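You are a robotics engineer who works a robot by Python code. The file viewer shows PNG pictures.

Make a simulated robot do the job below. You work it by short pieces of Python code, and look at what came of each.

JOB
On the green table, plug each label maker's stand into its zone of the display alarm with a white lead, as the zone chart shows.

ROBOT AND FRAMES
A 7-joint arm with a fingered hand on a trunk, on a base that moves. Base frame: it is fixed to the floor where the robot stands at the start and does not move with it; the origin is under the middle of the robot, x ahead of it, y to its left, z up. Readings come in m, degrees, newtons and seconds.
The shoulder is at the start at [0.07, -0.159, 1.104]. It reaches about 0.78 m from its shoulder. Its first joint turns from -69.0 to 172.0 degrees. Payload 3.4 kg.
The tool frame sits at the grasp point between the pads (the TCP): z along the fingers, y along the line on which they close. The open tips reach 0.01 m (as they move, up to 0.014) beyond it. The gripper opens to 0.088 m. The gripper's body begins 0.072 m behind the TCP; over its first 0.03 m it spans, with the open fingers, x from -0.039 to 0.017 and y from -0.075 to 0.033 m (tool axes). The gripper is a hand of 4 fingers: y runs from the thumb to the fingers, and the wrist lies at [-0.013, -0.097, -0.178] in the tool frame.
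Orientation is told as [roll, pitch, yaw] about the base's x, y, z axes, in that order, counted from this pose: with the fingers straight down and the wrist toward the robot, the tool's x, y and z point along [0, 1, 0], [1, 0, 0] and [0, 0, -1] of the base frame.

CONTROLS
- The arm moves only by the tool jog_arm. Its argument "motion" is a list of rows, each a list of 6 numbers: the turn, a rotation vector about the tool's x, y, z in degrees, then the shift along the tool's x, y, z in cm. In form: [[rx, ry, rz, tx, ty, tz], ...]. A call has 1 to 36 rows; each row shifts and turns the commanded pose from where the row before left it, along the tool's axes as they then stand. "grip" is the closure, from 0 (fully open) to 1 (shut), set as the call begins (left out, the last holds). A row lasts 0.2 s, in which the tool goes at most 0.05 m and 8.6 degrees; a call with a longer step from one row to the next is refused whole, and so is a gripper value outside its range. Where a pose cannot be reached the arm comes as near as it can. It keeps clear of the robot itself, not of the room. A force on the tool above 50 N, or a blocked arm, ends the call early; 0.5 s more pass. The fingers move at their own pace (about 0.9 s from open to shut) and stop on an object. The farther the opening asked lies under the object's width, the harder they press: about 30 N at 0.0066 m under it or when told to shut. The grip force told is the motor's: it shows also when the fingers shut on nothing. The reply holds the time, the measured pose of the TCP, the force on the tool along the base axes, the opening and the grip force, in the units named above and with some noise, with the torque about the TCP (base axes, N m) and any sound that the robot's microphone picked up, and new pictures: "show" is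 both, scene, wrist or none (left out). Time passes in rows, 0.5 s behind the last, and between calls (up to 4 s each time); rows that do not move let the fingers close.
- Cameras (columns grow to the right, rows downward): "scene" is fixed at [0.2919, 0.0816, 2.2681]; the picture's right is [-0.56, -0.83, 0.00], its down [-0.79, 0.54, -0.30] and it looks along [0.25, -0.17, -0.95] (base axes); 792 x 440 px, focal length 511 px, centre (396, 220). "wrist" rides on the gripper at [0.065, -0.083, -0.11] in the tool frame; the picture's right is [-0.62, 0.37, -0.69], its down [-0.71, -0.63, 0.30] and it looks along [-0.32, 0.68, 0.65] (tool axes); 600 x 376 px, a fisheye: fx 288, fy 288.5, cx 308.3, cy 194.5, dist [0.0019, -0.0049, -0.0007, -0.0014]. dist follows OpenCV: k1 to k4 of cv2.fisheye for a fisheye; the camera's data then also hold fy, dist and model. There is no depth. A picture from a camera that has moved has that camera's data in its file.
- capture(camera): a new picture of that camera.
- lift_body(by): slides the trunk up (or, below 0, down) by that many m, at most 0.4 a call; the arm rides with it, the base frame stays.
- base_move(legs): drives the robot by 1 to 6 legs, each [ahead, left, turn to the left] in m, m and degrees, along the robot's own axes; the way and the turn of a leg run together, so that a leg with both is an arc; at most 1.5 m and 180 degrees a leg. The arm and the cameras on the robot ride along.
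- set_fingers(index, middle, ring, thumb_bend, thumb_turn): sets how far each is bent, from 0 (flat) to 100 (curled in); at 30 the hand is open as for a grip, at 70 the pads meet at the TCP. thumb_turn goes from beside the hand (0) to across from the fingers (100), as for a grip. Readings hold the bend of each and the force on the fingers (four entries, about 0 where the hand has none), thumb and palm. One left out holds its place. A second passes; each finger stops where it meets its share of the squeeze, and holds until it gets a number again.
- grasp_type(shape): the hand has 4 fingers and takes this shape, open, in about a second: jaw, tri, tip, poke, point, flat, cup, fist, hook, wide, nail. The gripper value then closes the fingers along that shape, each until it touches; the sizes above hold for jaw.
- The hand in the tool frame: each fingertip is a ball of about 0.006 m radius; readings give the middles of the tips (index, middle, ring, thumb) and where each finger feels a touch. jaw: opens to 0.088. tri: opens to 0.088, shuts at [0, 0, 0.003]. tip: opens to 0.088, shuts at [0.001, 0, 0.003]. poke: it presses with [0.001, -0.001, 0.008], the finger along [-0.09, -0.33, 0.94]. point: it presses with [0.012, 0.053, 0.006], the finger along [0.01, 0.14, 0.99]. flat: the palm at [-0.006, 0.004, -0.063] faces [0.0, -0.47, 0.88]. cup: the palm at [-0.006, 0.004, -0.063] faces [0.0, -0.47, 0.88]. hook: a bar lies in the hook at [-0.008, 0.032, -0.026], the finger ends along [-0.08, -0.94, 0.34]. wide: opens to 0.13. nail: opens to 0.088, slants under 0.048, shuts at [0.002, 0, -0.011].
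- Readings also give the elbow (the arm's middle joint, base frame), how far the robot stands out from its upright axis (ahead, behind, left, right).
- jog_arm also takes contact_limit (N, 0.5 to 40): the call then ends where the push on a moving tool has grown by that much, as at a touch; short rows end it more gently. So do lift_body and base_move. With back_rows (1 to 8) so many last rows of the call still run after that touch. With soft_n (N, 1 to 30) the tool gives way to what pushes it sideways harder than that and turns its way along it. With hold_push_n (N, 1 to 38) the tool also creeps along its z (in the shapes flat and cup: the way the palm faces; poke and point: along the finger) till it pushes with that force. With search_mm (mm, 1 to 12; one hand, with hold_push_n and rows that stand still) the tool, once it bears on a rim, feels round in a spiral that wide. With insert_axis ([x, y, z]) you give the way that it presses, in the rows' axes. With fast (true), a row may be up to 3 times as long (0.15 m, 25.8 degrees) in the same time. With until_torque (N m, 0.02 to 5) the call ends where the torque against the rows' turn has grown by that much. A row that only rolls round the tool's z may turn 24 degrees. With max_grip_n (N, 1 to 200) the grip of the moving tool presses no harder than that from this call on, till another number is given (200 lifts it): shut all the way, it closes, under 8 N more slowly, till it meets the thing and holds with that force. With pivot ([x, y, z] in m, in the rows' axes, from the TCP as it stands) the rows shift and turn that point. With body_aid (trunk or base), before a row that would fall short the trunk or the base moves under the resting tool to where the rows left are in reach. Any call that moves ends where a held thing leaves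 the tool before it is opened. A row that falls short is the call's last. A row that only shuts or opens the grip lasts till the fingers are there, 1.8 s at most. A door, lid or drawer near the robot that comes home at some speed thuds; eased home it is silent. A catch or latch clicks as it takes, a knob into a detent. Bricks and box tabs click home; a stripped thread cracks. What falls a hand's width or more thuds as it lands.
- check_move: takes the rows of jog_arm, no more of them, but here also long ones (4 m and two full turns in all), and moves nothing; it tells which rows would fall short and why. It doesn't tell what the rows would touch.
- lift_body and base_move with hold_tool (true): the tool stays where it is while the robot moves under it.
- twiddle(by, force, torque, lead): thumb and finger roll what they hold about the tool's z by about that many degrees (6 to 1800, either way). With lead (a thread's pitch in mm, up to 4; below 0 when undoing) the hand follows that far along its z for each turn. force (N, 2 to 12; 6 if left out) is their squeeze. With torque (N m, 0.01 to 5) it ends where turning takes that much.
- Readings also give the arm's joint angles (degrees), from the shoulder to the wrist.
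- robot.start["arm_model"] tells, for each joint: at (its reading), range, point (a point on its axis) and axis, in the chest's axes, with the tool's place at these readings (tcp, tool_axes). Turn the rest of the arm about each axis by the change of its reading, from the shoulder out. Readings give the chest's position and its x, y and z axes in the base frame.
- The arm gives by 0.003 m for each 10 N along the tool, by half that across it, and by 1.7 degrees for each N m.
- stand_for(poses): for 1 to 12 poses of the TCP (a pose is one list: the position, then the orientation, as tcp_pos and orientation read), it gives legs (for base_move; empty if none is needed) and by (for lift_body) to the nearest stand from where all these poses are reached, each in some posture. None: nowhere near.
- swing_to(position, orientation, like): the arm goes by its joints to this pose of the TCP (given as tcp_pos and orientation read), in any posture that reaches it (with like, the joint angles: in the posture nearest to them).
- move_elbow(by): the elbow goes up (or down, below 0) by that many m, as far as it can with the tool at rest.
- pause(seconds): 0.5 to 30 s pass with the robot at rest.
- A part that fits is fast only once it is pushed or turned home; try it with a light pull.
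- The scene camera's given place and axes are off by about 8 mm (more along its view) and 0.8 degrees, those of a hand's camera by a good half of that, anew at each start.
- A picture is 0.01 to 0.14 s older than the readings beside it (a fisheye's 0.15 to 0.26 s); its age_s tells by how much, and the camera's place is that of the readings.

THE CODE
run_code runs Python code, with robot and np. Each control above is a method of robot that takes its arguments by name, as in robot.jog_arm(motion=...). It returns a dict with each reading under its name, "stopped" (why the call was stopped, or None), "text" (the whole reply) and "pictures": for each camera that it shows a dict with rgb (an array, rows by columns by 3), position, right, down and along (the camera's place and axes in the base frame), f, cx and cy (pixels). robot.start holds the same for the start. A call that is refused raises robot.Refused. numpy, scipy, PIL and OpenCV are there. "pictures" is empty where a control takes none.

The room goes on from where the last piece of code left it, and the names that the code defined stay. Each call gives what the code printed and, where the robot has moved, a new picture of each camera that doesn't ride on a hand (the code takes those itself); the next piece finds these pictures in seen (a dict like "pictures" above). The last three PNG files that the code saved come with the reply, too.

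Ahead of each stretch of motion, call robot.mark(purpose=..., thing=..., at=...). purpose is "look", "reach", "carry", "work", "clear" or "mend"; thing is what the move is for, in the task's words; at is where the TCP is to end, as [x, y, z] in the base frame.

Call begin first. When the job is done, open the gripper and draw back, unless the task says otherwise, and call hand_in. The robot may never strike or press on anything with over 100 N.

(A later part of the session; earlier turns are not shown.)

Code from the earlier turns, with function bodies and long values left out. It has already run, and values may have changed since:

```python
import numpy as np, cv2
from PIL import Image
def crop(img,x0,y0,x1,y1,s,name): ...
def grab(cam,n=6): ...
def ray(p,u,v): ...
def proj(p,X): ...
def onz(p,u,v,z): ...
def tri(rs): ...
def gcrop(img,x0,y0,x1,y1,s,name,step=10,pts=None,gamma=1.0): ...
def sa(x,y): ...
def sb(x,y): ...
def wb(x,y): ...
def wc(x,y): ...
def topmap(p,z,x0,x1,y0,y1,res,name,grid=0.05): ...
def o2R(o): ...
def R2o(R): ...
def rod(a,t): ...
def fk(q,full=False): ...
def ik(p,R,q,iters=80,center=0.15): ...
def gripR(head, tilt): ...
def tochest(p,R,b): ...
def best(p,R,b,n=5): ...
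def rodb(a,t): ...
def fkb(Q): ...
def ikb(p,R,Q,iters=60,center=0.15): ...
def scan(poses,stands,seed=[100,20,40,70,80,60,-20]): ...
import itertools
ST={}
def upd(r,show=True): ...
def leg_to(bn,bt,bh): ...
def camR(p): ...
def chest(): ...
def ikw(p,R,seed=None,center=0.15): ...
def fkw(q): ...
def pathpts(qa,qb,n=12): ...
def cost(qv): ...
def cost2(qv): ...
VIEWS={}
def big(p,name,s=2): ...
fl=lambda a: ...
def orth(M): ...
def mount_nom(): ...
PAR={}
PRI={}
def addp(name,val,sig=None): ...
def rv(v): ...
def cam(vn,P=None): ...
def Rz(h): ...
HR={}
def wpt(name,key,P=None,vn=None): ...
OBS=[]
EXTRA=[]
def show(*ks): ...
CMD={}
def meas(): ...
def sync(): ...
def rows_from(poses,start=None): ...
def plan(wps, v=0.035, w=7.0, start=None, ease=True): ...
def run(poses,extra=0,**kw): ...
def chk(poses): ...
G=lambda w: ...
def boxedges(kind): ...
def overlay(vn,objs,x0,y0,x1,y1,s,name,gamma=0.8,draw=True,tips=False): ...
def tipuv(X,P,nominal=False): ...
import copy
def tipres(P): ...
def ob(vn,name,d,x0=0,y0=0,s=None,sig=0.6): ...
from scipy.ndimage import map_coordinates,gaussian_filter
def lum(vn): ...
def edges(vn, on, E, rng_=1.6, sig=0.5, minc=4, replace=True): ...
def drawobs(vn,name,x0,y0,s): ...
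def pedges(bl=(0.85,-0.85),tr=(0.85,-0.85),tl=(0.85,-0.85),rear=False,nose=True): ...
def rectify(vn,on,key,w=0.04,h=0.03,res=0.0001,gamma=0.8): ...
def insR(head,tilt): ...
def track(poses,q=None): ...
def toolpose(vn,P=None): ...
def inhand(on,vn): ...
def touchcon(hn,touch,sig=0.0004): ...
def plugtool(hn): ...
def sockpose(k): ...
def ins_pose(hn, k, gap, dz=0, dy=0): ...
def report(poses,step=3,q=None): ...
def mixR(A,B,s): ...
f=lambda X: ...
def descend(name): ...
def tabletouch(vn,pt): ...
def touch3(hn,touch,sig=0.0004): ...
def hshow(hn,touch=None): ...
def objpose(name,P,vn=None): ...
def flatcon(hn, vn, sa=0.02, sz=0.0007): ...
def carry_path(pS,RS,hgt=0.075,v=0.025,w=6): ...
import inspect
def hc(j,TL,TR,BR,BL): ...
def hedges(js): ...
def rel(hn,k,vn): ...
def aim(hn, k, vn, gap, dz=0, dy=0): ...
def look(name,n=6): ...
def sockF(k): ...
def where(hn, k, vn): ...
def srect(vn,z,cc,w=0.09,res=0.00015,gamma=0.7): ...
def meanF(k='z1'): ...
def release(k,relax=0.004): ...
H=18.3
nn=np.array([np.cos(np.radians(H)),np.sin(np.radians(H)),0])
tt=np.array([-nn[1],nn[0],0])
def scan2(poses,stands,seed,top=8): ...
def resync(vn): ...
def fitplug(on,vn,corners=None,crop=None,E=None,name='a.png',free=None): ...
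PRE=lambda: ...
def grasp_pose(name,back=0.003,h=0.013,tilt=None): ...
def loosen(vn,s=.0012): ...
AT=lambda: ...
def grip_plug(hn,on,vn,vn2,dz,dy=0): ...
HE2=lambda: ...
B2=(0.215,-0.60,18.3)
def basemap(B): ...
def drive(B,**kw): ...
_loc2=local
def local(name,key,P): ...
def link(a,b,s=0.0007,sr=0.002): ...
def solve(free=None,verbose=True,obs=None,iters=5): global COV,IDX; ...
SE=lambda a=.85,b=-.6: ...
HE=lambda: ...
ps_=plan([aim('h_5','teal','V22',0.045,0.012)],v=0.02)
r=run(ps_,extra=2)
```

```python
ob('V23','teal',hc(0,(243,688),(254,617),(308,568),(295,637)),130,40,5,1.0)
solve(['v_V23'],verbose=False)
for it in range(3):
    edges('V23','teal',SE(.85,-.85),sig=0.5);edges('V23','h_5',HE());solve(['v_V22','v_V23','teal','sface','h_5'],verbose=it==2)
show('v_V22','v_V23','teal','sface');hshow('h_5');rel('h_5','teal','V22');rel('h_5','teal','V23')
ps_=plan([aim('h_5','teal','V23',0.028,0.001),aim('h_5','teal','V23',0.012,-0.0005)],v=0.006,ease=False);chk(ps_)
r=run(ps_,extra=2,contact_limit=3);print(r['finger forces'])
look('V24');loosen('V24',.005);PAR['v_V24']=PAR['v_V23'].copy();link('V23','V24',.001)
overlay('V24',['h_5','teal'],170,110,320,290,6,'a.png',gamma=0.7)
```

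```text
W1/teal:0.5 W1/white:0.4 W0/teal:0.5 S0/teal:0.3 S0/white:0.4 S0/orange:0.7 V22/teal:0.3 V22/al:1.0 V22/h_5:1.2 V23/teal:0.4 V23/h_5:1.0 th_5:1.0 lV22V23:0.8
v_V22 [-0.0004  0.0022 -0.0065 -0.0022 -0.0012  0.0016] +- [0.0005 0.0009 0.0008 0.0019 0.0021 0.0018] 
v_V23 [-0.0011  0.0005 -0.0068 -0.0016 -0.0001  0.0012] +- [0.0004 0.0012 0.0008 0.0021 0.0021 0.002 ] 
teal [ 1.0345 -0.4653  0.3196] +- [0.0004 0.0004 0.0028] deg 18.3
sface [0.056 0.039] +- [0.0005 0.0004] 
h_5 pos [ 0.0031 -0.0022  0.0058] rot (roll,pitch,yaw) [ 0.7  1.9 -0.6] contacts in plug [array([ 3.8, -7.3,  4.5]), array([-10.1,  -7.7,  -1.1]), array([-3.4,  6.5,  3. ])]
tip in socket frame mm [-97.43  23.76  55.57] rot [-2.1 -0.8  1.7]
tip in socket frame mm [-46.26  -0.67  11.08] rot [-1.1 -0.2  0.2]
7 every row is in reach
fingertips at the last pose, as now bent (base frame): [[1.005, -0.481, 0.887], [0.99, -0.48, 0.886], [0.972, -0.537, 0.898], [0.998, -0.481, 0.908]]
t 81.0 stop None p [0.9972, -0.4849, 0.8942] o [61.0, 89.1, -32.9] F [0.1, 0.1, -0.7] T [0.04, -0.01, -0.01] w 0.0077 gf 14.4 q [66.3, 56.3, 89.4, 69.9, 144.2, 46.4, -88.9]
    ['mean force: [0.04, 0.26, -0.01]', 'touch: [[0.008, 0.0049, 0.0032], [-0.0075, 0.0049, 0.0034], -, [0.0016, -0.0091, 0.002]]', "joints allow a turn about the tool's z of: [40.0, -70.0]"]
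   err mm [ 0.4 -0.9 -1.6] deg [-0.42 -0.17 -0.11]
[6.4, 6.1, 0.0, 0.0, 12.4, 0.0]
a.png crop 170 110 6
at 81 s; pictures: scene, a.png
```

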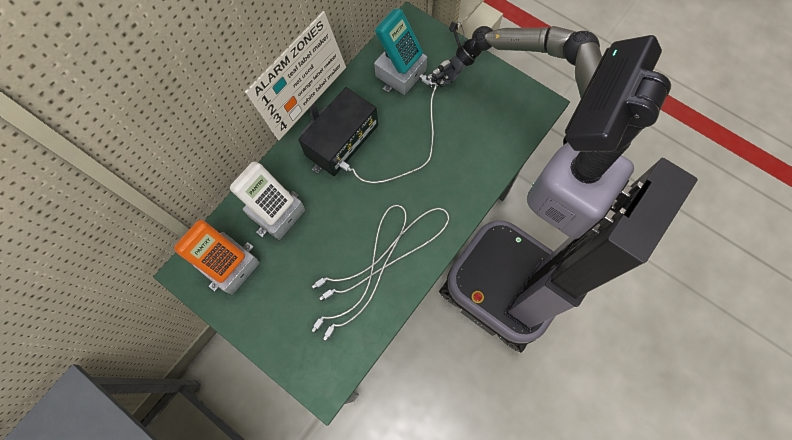

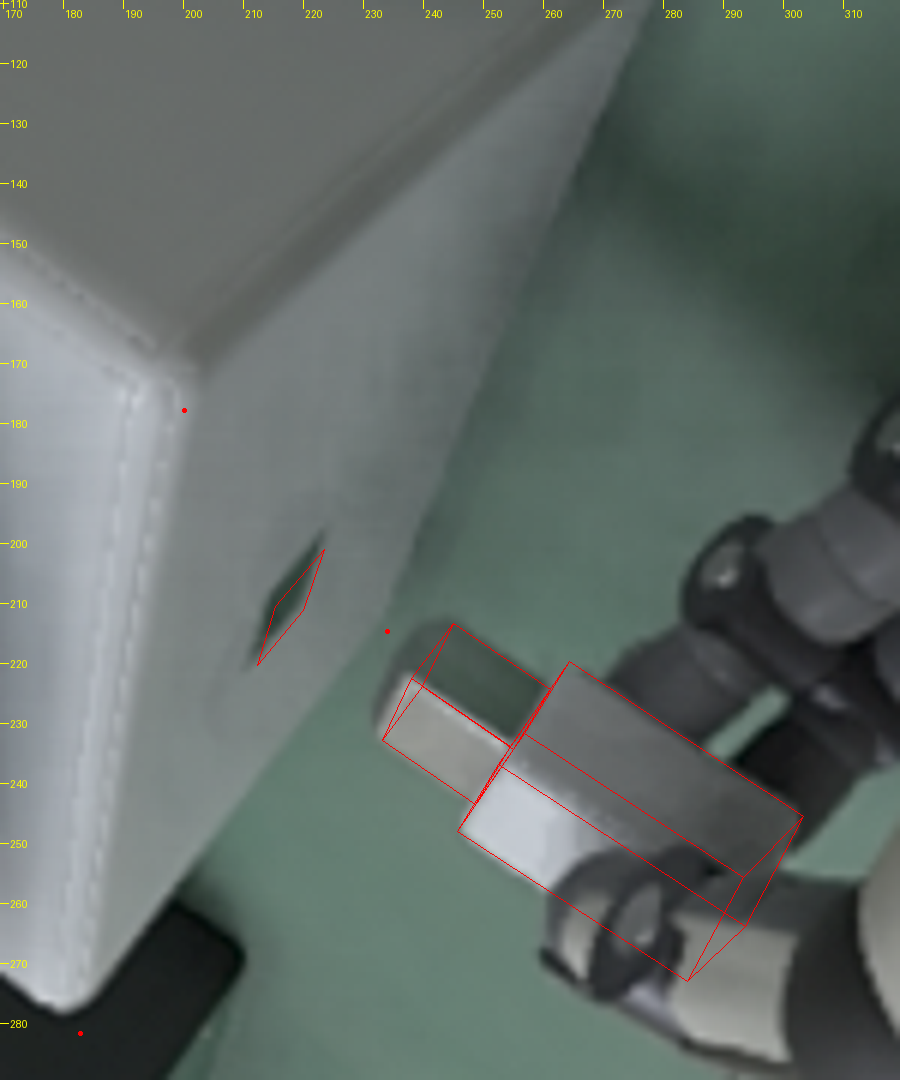

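```python
ob('V24','teal',hc(0,(249,668),(270,604),(327,526),(303,595)),170,110,6,1.5)
solve(['v_V24'],verbose=False)
def handedges(vn,hn):
    edges(vn,hn,HE())
    for o in OBS:
        if o['v']==vn and o['o']==hn and 'n' in o: o['sig']=0.3 if (o['k'][0]=='n' and o['k'][2]*o['k'][3]<0) else 0.7
OBS[:]=[o for o in OBS if not(o['o']=='h_5' and o['v']=='V22')]
for it in range(3):
    edges('V24','teal',SE(.85,-.85),sig=0.5,rng_=1.2);handedges('V24','h_5');handedges('V23','h_5');solve(['v_V22','v_V23','v_V24','teal','sface','h_5'],verbose=it==2)
show('v_V22','v_V23','v_V24','teal','sface');hshow('h_5');rel('h_5','teal','V23');rel('h_5','teal','V24')
overlay('V24',['h_5','teal'],195,185,315,275,9,'a.png',gamma=0.7);drawobs('V24','a.png',195,185,9)
VIEWS['S9']=grab('scene',24);s=sockpose('teal')[0]
Image.fromarray(np.hstack([srect('S0',s[2],s),srect('S9',s[2],s)])).save('b.png')
```

```text
V22/al:1.1 V24/h_5:1.0 V23/h_5:1.0 lV22V23:1.0
v_V22 [-0.0004  0.0019 -0.0062 -0.0023 -0.001   0.0014] +- [0.0005 0.0009 0.0008 0.0018 0.002  0.0017] 
v_V23 [-0.0011 -0.0003 -0.0062 -0.0014  0.0004  0.0009] +- [0.0004 0.0012 0.0007 0.0018 0.0018 0.0018] 
v_V24 [-0.002  -0.0011 -0.0054 -0.001   0.0014  0.0007] +- [0.0005 0.0013 0.0008 0.0021 0.0019 0.0019] 
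teal [ 1.0345 -0.4653  0.3198] +- [0.0004 0.0004 0.0022] deg 18.3
sface [0.0559 0.039 ] +- [0.0004 0.0003] 
h_5 pos [ 0.0032 -0.0021  0.006 ] rot (roll,pitch,yaw) [ 1.9  1.2 -0.8] contacts in plug [array([ 3.6, -6.9,  4.6]), array([-10.8,  -7.2,  -1.2]), array([-3. ,  7. ,  2.9])]
tip in socket frame mm [-46.44  -1.67  11.63] rot [ 0.1  0.  -0.4]
tip in socket frame mm [-12.71  -2.19   0.5 ] rot [ 1.2  0.2 -0.9]
a.png crop 195 185 9
at 81 s; pictures: a.png, b.png
```

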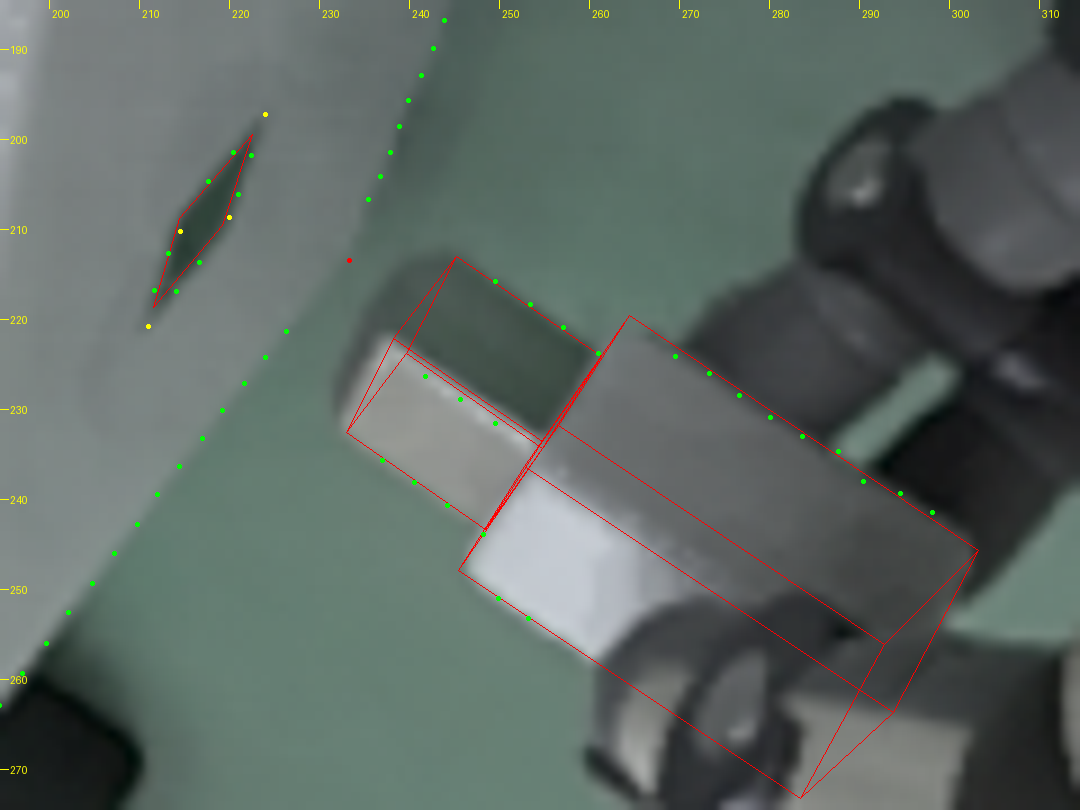

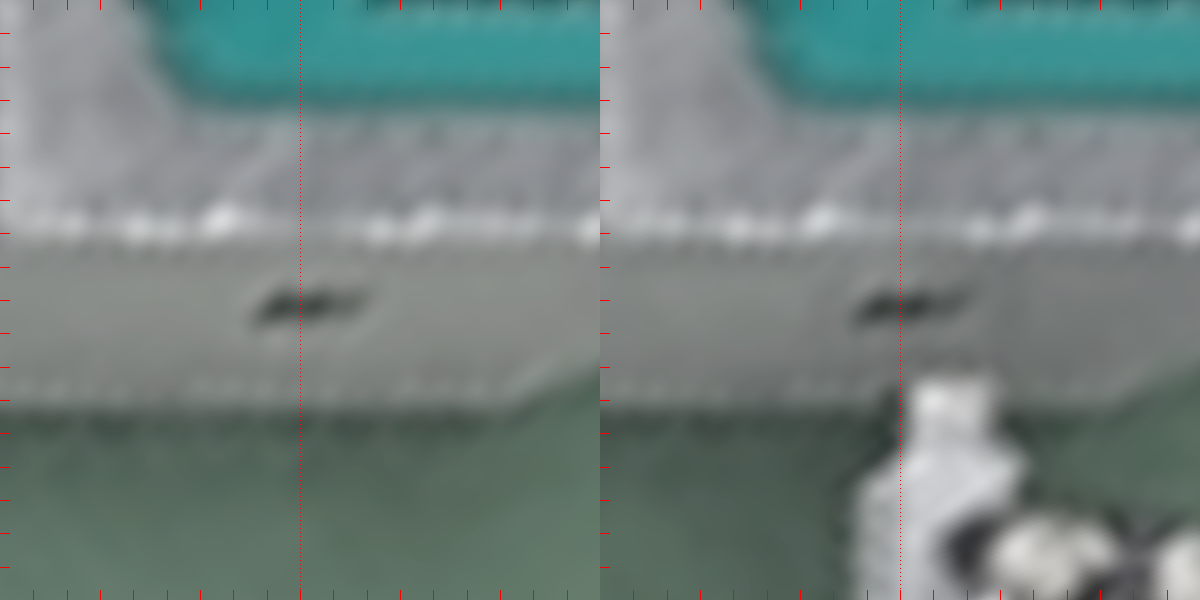

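```python
def scene_prof(vn,k,x0,x1,w=0.024):
    s,Rs=sockpose(k);ys=np.arange(w,-w,-.0002);xs=np.arange(x0,x1,.0003);X,Y=np.meshgrid(xs,ys,indexing='ij')
    uv=proj(cam(vn),s+X.ravel()[:,None]*Rs[:,0]+Y.ravel()[:,None]*Rs[:,1]).reshape(*X.shape,2)
    return ys,map_coordinates(lum(vn),[uv[...,1],uv[...,0]],order=1).mean(0)
def cen(vn,k,x0,x1,dark=False,ref=None):
    ys,pr=scene_prof(vn,k,x0,x1)
    if ref: pr=pr-scene_prof(ref,k,x0,x1)[1]
    if dark: m=np.abs(ys)<0.014;ys=ys[m];pr=np.maximum(np.median(pr[m][np.r_[:15,-15:0]])-pr[m],0);return round(1000*(ys@pr)/pr.sum(),2)
    th=(pr.max()+np.median(np.r_[pr[:20]]))/2;i=np.where(pr>th)[0];return (1000*ys[[i[0],i[-1]]]).round(1),round(500*(ys[i[0]]+ys[i[-1]]),1)
for k in('teal','z1','z3','z4','white','orange'): print(k,'socket',cen('S0',k,-.004,.002,True))
print('teal nose',cen('S9','teal',-.019,-.013),'body',cen('S9','teal',-.029,-.026))
print('z1 seated body',cen('S8','z1',-.026,-.016),'at contact',cen('S3','z1',-.0385,-.034))
sav=copy.deepcopy(PAR);savE=list(EXTRA)
obs=[o for o in OBS if o['v'] in('V22','V23','V24') and o['o']!='al']
link('V22','V23',.0007);link('V23','V24',.0006)
PRIs=copy.deepcopy(PRI)
for v in('V22','V23','V24'): loosen(v,.02)
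solve(['v_V22','v_V23','v_V24','sface','h_5'],obs=obs);show('v_V22','v_V23','v_V24','sface');rel('h_5','teal','V24')
tri_par=copy.deepcopy(PAR)
s=sockpose('z1')[0];Image.fromarray(np.hstack([srect('S3',s[2],s),srect('S8',s[2],s)])).save('b.png')
```

```text
teal socket -1.12
z1 socket -0.28
z3 socket -0.57
z4 socket -0.71
white socket -0.34
orange socket 0.07
teal nose (array([ -2. , -12.6]), np.float64(-7.3)) body (array([  3.6, -16.2]), np.float64(-6.3))
z1 seated body (array([  7.2, -10.2]), np.float64(-1.5)) at contact (array([ 8. , -8.6]), np.float64(-0.3))
V22/teal:0.3 V23/teal:0.4 V24/teal:0.4 V24/h_5:1.0 V23/h_5:1.0 th_5:0.8 lV22V23:1.1 lV23V24:0.6
v_V22 [-0.001   0.0005 -0.005   0.0002 -0.0009  0.0014] +- [0.0006 0.0012 0.0012 0.002  0.002  0.0018] 
v_V23 [-0.0013 -0.0012 -0.0055 -0.0002  0.0006  0.0009] +- [0.0002 0.0014 0.001  0.0019 0.0018 0.0014] 
v_V24 [-0.0019 -0.0015 -0.0052 -0.0001  0.0016  0.0009] +- [0.0002 0.0015 0.0009 0.0021 0.0019 0.0014] 
sface [0.0563 0.0392] +- [0.0006 0.0004] 
tip in socket frame mm [-12.8   -2.61   0.7 ] rot [ 1.3  0.2 -0.9]
at 81 s; pictures: b.png
```

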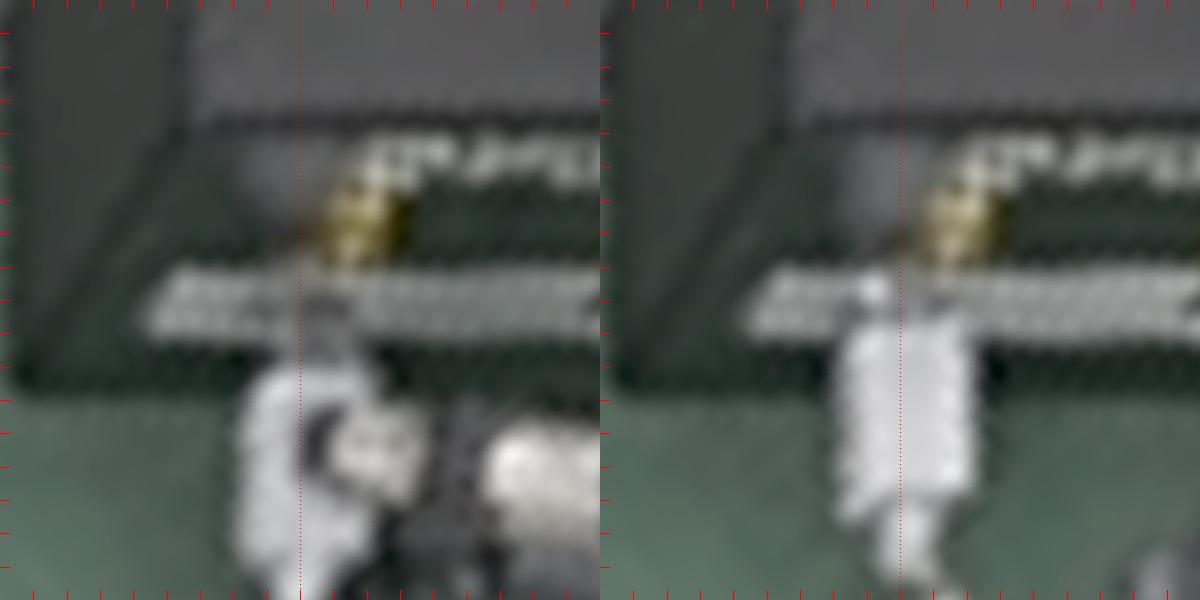

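```python
ps_=[aim('h_5','teal','V24',g,dz,dy) for g,dz,dy in((0.010,0.0002,-0.001),(0.007,-0.0003,0.0005),(0.004,-0.0003,0.0005))]
r=run(ps_,extra=2,contact_limit=3);print(r['finger forces'])
look('V25');loosen('V25',.02);PAR['v_V25']=PAR['v_V24'].copy();link('V24','V25',.0007)
for it in range(3):
    edges('V25','teal',[(('e',.85,1),('e',-.85,1),0),(('e',1,.8),('e',1,-.4),0)],sig=0.5,rng_=2);handedges('V25','h_5')
    if it: edges('V25','teal',SE(.85,-.85),sig=0.5,rng_=1.0)
    solve(['v_V25'],verbose=it==2)
show('v_V25');rel('h_5','teal','V25')
overlay('V25',['h_5','teal'],205,185,315,275,10,'a.png',gamma=0.7);drawobs('V25','a.png',205,185,10)
overlay('V25',['h_5','teal'],205,185,315,275,10,'b.png',gamma=0.7,draw=False)
VIEWS['S10']=grab('scene',16);print('nose',cen('S10','teal',-.011,-.006),'body',cen('S10','teal',-.021,-.018))
```

```text
t 82.2 stop None p [1.0053, -0.4792, 0.8929] o [43.2, 88.2, -49.6] F [-0.1, 0.0, -0.2] T [-0.03, 0.0, -0.01] w 0.0077 gf 13.7 q [67.2, 53.9, 89.2, 66.6, 143.4, 47.9, -89.2]
    ['mean force: [-0.32, 0.15, 0.02]', 'touch: [[0.008, 0.0051, 0.0028], [-0.0068, 0.0047, 0.0024], -, [0.0007, -0.0099, 0.0021]]', "joints allow a turn about the tool's z of: [40.0, -70.0]"]
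   err mm [ 0.9 -0.5 -1.8] deg [-0.19  0.04  0.06]
[6.5, 6.1, 0.0, 0.1, 12.4, 0.0]
V25/h_5:1.0 V25/teal:0.5 lV24V25:0.7
v_V25 [-0.001  -0.0016 -0.0054 -0.0003  0.0024 -0.0005] +- [0.0002 0.0006 0.0005 0.0016 0.0015 0.0012] 
tip in socket frame mm [-3.17  0.21 -0.37] rot [ 0.3  0.2 -0. ]
a.png crop 205 185 10
b.png crop 205 185 10
nose (array([-0.6, -8.6]), np.float64(-4.6)) body (array([  7.6, -12.2]), np.float64(-2.3))
at 82 s; pictures: scene, a.png, b.png
```

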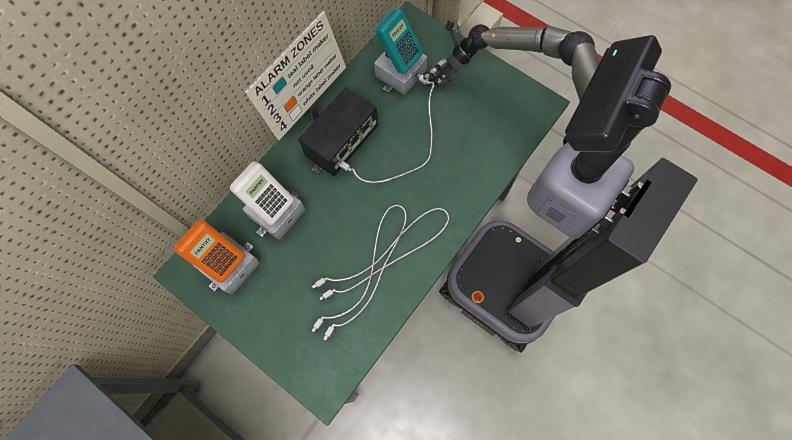

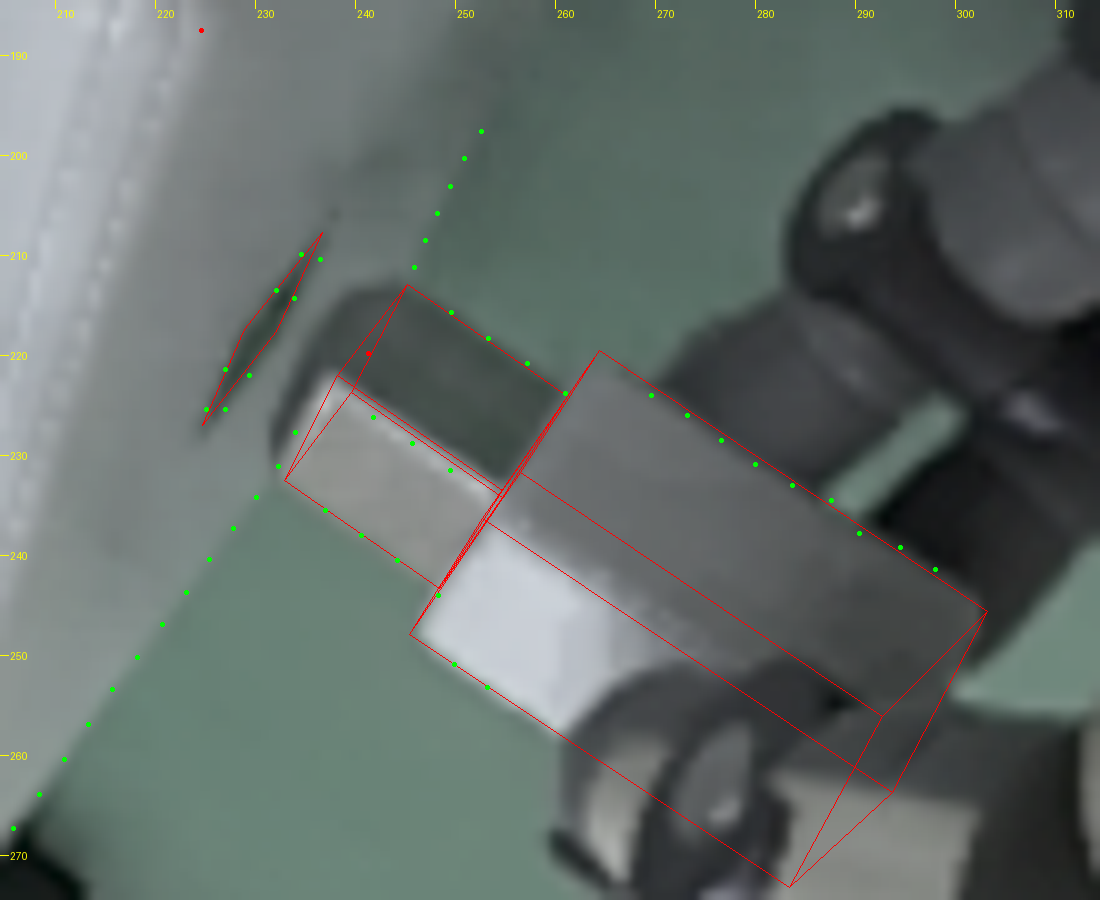

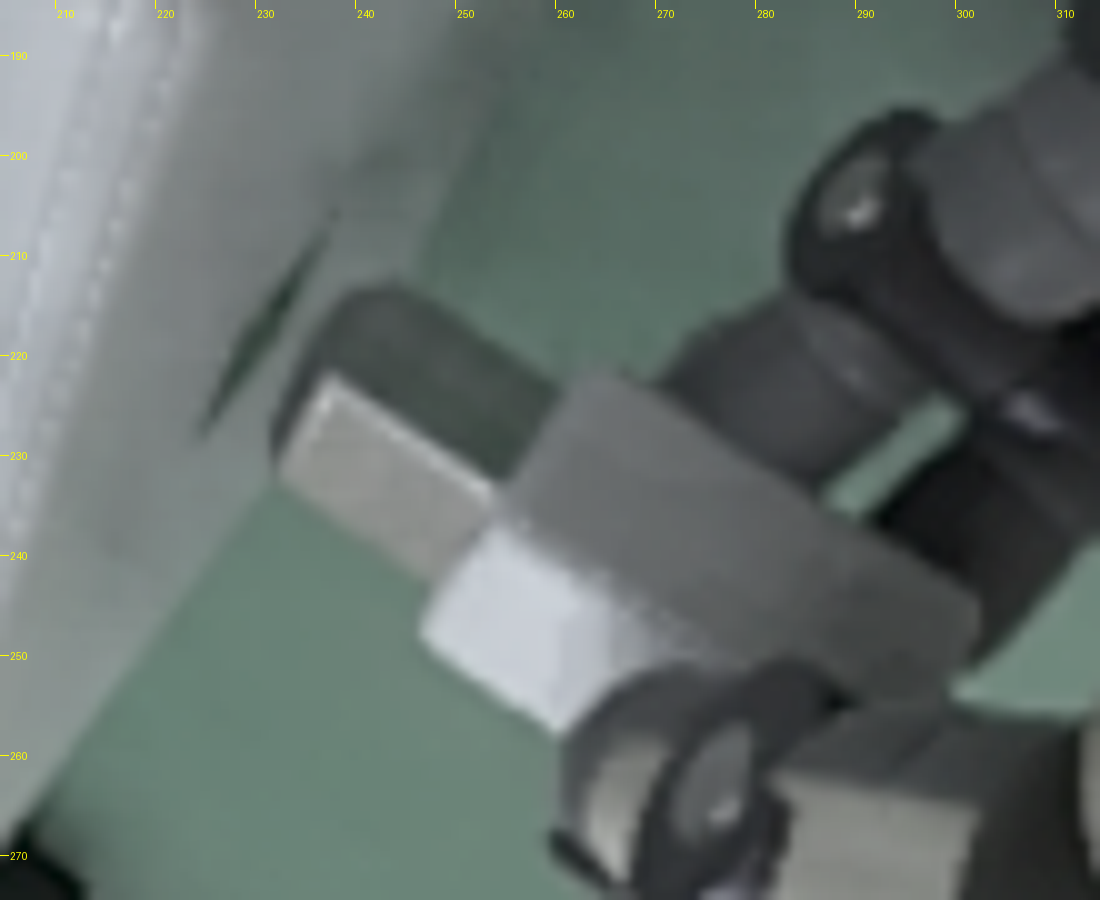

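```python
robot.mark(purpose='work',thing='press the plug into the teal stand',at=fl(aim('h_5','teal','V25',-0.010)[0]))
Rs=sockpose('teal')[1];p0=CMD['p'].copy()
ps_=[(p0+Rs[:,0]*0.001*i,CMD['R']) for i in range(1,19)]
r=run(ps_,contact_limit=5);print(r['finger forces'],sockF('teal'),where('h_5','teal','V25'))
look('V26');overlay('V26',['h_5'],205,185,315,275,10,'b.png',gamma=0.7)
```

```text
t 85.6 stop stopped in row 15: the force on the tool changed by as much as was asked; the commanded pose now lies on the row's line, as far along as the tool got p [1.0138, -0.475, 0.893] o [41.5, 88.2, -51.3] F [-2.4, -0.7, -1.7] T [-0.01, 0.02, -0.01] w 0.0072 gf 19.8 q [67.4, 51.3, 89.6, 62.4, 143.6, 49.7, -89.7]
    ['touch: [[0.0082, 0.0063, 0.003], [-0.0084, 0.0052, 0.0038], -, [0.0, -0.0072, 0.002]]', "joints allow a turn about the tool's z of: [30.0, -70.0]", "stopped in row 15: the force on the tool changed by as much as was asked; the commanded pose now lies on the row's line, as far along as the tool got"]
[11.5, 8.6, 0.0, 0.1, 19.0, 0.0] (array([-2.5,  0.1, -1.7]), array([-0.  ,  0.02, -0.01])) [ 6.8  0.6 -1.4]
b.png crop 205 185 10
at 86 s; pictures: scene, b.png
```

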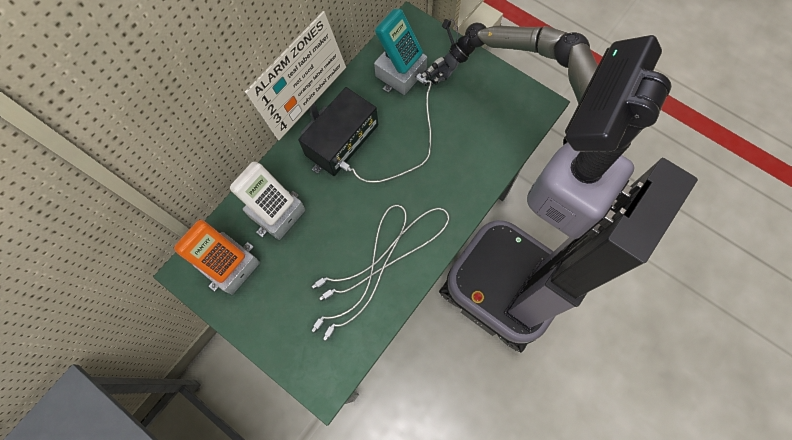

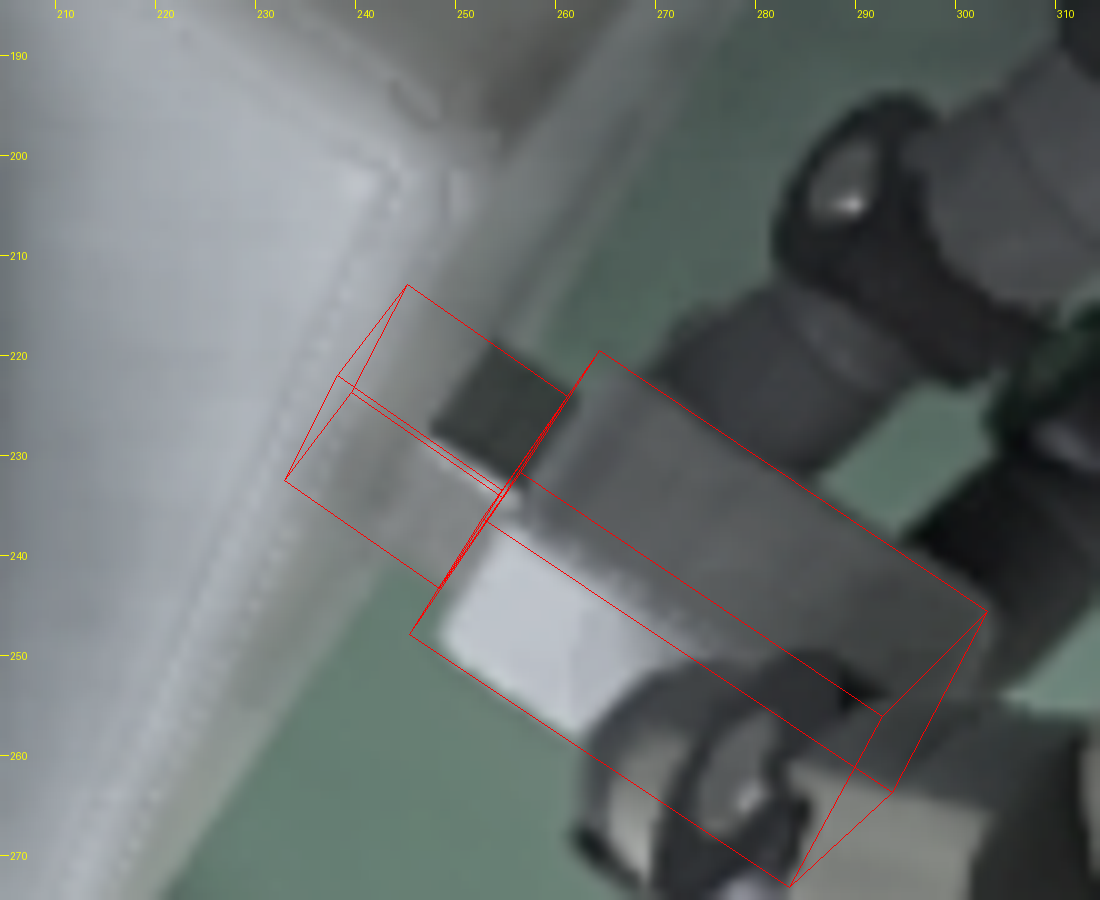

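```python
p0=CMD['p'].copy()
ps_=[(p0+Rs@[0.001*i,0.00012*i,-min(i,3)*0.0002],CMD['R']) for i in range(1,12)]
r=run(ps_,extra=3,contact_limit=20);print(r['finger forces'],r['fingertips'],sockF('teal'),where('h_5','teal','V25'))
look('V27');overlay('V27',['h_5'],205,185,315,275,10,'b.png',gamma=0.7)
VIEWS['S11']=grab('scene',16);s=sockpose('teal')[0];s1=sockpose('z1')[0]
Image.fromarray(np.hstack([srect('S8',s1[2],s1),srect('S11',s[2],s)])).save('a.png')
```

```text
t 88.6 stop None p [1.0204, -0.4726, 0.8932] o [35.4, 88.2, -57.2] F [-9.4, -4.6, -2.7] T [0.01, 0.1, 0.03] w 0.0073 gf 19.6 q [67.7, 48.9, 89.8, 58.5, 143.8, 51.4, -90.3]
    ['mean force: [-9.1, -4.58, -1.97]', 'touch: [[0.0092, 0.0049, 0.0026], [-0.0091, 0.0058, 0.0023], -, [-0.0013, -0.009, 0.0021]]', "joints allow a turn about the tool's z of: [20.0, -70.0]", 'heard: snap']
   err mm [-3.4 -2.3  0.8] deg [-0.11  0.16  0.2 ]
[13.5, 8.9, 0.0, 0.0, 20.4, 0.1] [[0.0084, 0.0081, 0.0028], [-0.0091, 0.0083, 0.003], [-0.0212, -0.0021, -0.0553], [-0.0009, -0.0122, 0.0019]] (array([-10.4,  -1.4,  -2.7]), array([0.04, 0.09, 0.03])) [13.8  0.9 -1.4]
b.png crop 205 185 10
at 89 s; pictures: scene, b.png, a.png
```

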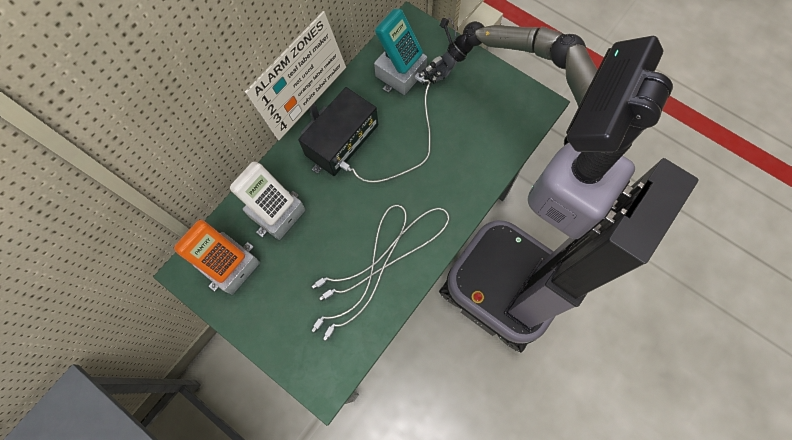

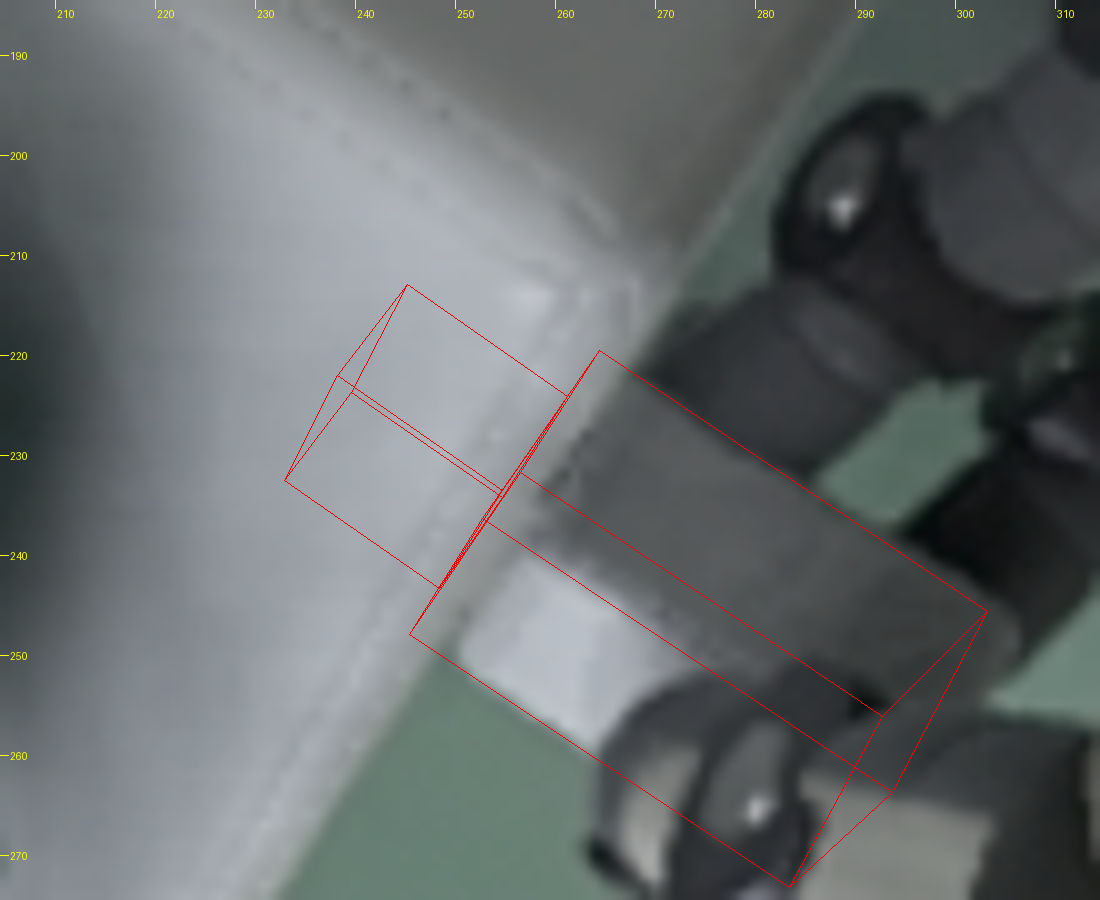

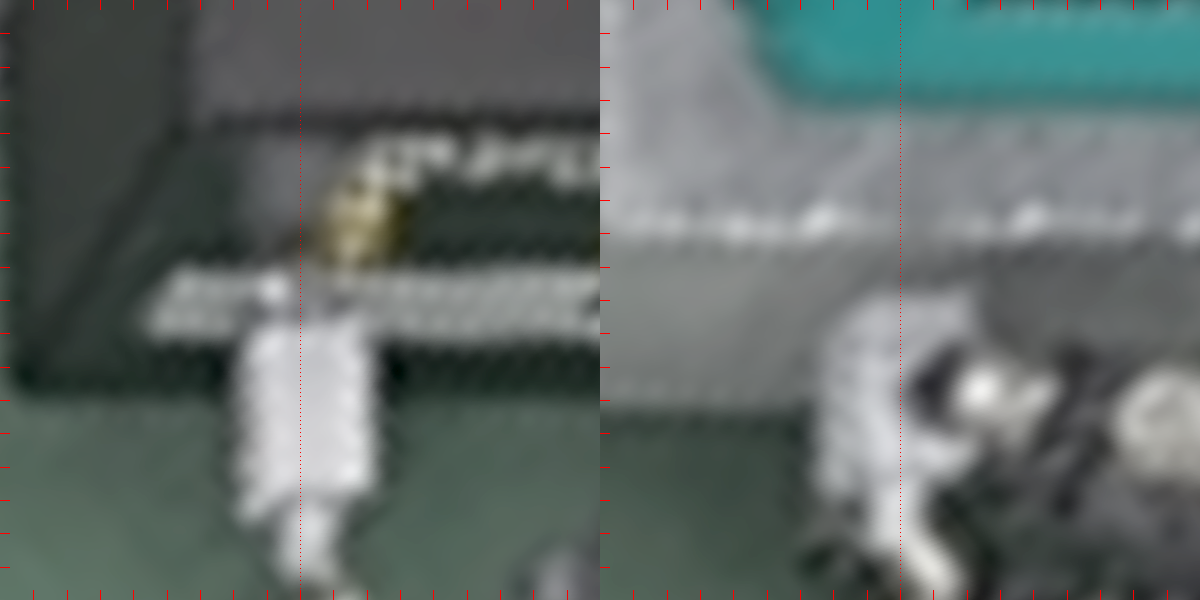

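```python
def pull(k,d=0.011,side=(0,0)):
    Rs=sockpose(k)[1];p0=CMD['p'].copy();n=int(round(d/0.002))
    robot.mark(purpose='work',thing='light pull on the plug in '+k,at=fl(p0-Rs[:,0]*d))
    r=run([(p0+Rs@np.array([-d,side[0],side[1]])*i/n,CMD['R']) for i in range(1,n+1)],extra=3);print(r['finger forces'],meanF(k));return r
r=pull('teal',0.010,(-0.0015,-0.0005));print(where('h_5','teal','V25'))
look('V28');overlay('V28',['h_5'],205,185,315,275,10,'b.png',gamma=0.7)
```

```text
t 90.3 stop None p [1.0176, -0.4725, 0.8941] o [50.6, 88.1, -42.6] F [2.8, 1.9, 0.5] T [-0.01, -0.05, 0.01] w 0.0076 gf 20.5 q [67.5, 50.9, 89.8, 61.8, 143.6, 49.6, -89.8]
    ['mean force: [3.85, 1.82, 0.76]', 'touch: [[0.0043, 0.0051, 0.0032], [-0.0099, 0.0034, 0.0029], -, [0.0023, -0.0092, 0.0019]]', "joints allow a turn about the tool's z of: [30.0, -70.0]"]
   err mm [2.8 2.4 2.2] deg [ 0.13 -0.28 -0.4 ]
[10.4, 7.7, 0.0, 0.0, 18.6, 0.1] [4.23 0.52 0.76]
[11.2  1.6 -0.2]
b.png crop 205 185 10
at 90 s; pictures: scene, b.png
```

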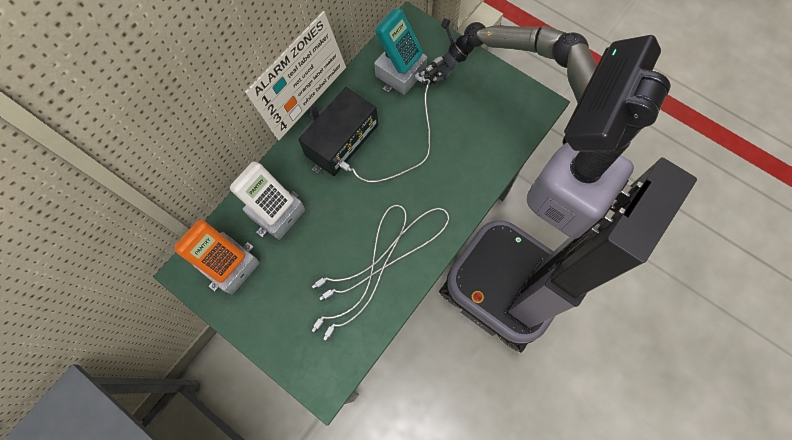

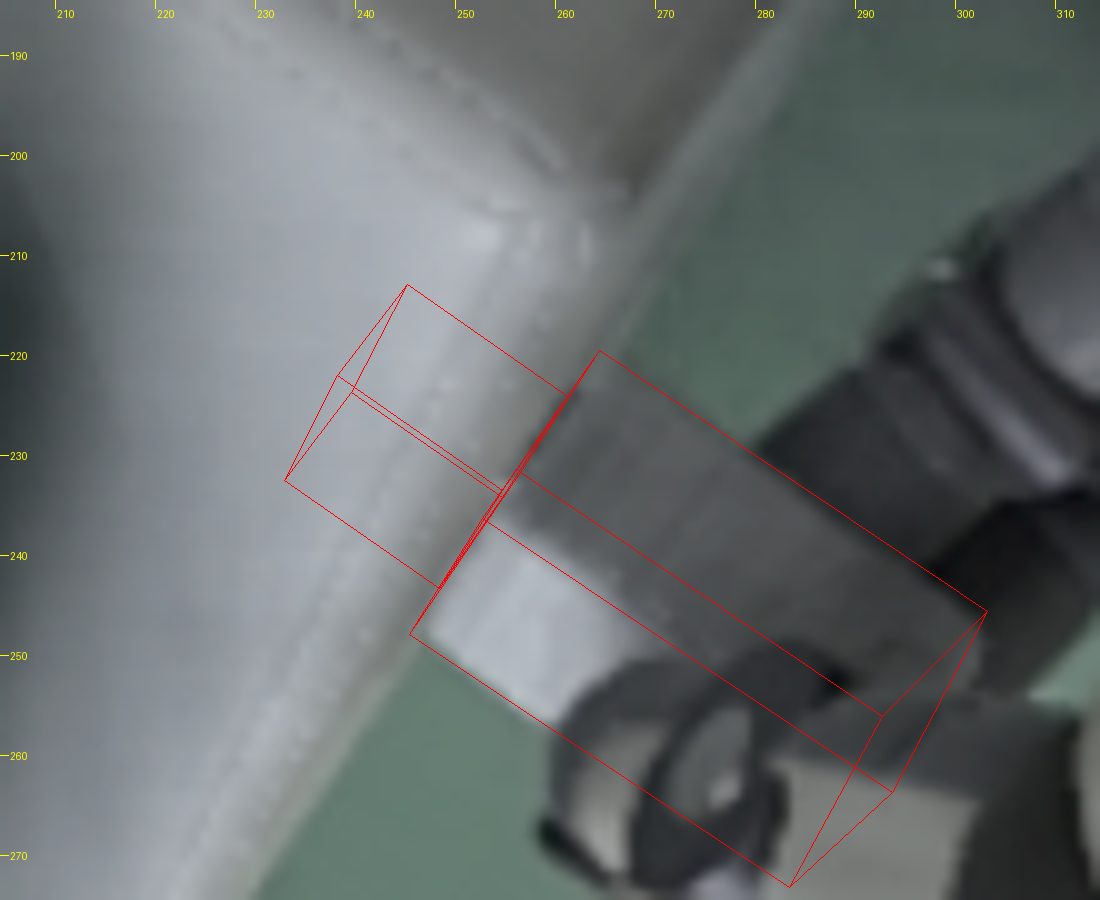

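```python
r=release('teal',0.003)
look('V29');gcrop(VIEWS['V29']['rgb'],150,150,290,270,8,'a.png',gamma=0.6);resync('V29')
SK={k:sockpose(k)[0] for k in('z1','z3','z4','teal','white','orange')}
for k,p in SK.items(): print(k,p,round(p@nn,3),round(p@tt,3))
for k in('A1','A2','B1','B2'): p=objpose(k,PAR)[0];print(k,p,round(p@nn,3),round(p@tt,3),np.degrees(PAR[k][2]))
def scan3(poses,seeds,stands,top=6):
    P=[];RR=[];S_=[]
    for (bn,bt,bh,bz) in stands:
        bp=nn*bn+tt*bt
        for (p,R),sd in zip(poses,seeds):
            a,b=tochest(p,R,[bp[0],bp[1],bh,bz]);P.append(a);RR.append(b);S_.append(sd)
    Q,m,ps=ikb(np.array(P),np.array(RR),np.array(S_,float))
    m=np.minimum(m,Q[:,3]-30)
    m=m.reshape(len(stands),-1);Q=Q.reshape(len(stands),-1,7)
    o=np.argsort(-m.min(1))
    for i in o[:top]: print(stands[i],m[i].round())
    print(Q[o[0]].round().astype(int).tolist())
sI=[70,55,95,70,135,50,-85];sP=[110,30,30,120,20,50,-25];sT=[100,25,40,70,80,60,-20]
pk=lambda k:grasp_pose(k)
print('z1 top, picks, z3, z4')
scan3([(SK['z1']-0.012*nn,gripR(H,20)),pk('A1'),pk('B2'),ins_pose('h_5','z3',-0.02),ins_pose('h_5','z4',-0.02)],[sT,sP,sP,sI,sI],list(itertools.product([0.18,0.22],[-0.4,-0.33,-0.26,-0.2],[5,18,30,42],[1.1,1.18])))
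print('picks, white, orange')
scan3([pk('A1'),pk('B2'),ins_pose('h_5','white',-0.02),ins_pose('h_5','orange',-0.02)],[sP,sP,sI,sI],list(itertools.product([0.18,0.22],[-0.26,-0.2,-0.14,-0.08],[5,18,30,42],[1.1,1.18])))
```

```text
t 92.4 stop None p [0.9942, -0.5178, 0.9103] o [42.2, 88.2, -50.8] F [0.6, 0.3, 0.1] T [0.0, 0.04, 0.01] w 0.0277 gf 0.1 q [67.7, 61.0, 90.0, 71.3, 143.4, 50.5, -89.6]
    ["joints allow a turn about the tool's z of: [40.0, -60.0]"]
   err mm [-0.6  1.6  0.4] deg [ 0.01 -0.02 -0.2 ]
[0.1, 0.0, 0.1, 0.0, 0.0, 0.1]
z1 [ 0.9165 -0.1086  0.891 ] 0.836 -0.391
z3 [ 0.9478 -0.2036  0.891 ] 0.836 -0.491
z4 [ 0.9635 -0.2512  0.891 ] 0.836 -0.541
teal [ 1.0345 -0.4653  0.891 ] 0.836 -0.767
white [0.8454 0.1056 0.891 ] 0.836 -0.165
orange [0.7833 0.2956 0.891 ] 0.837 0.035
A1 [0.652  0.1276 0.8578] 0.659 -0.084 88.7126215132922
A2 [0.6119 0.1279 0.8578] 0.621 -0.071 90.06358160913955
B1 [0.5576 0.192  0.8578] 0.59 0.007 111.63938189623333
B2 [0.5226 0.178  0.8578] 0.552 0.005 116.61051831340177
z1 top, picks, z3, z4
(0.22, -0.26, 30, 1.1) [39. 31. 23. 22. 21.]
(0.18, -0.4, 42, 1.1) [33. 24. 17. 23. 17.]
(0.18, -0.33, 30, 1.1) [35. 23. 16. 30. 25.]
(0.18, -0.4, 42, 1.18) [35. 23. 16. 21. 15.]
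(0.22, -0.4, 42, 1.1) [34. 22. 15. 22. 17.]
(0.22, -0.26, 18, 1.1) [35. 21. 14. 28. 14.]
[[122, 26, 32, 90, 88, 76, -18], [112, 8, 56, 113, 58, 71, -26], [104, 0, 66, 115, 49, 70, -40], [63, 75, 104, 67, 142, 62, -87], [61, 73, 108, 54, 143, 71, -94]]
picks, white, orange
(0.22, -0.26, 42, 1.18) [29. 28. 54. 37.]
(0.18, -0.26, 42, 1.1) [28. 25. 51. 33.]
(0.22, -0.26, 30, 1.1) [31. 23. 54. 33.]
(0.22, -0.2, 30, 1.18) [27. 23. 50. 35.]
(0.22, -0.2, 18, 1.1) [28. 23. 51. 27.]
(0.18, -0.26, 42, 1.18) [35. 32. 48. 21.]
[[106, 15, 43, 115, 46, 70, -12], [97, 7, 53, 116, 36, 71, -27], [65, 61, 88, 90, 109, 18, -40], [82, 24, 65, 67, 94, 9, -2]]
at 92 s; pictures: scene, a.png
```

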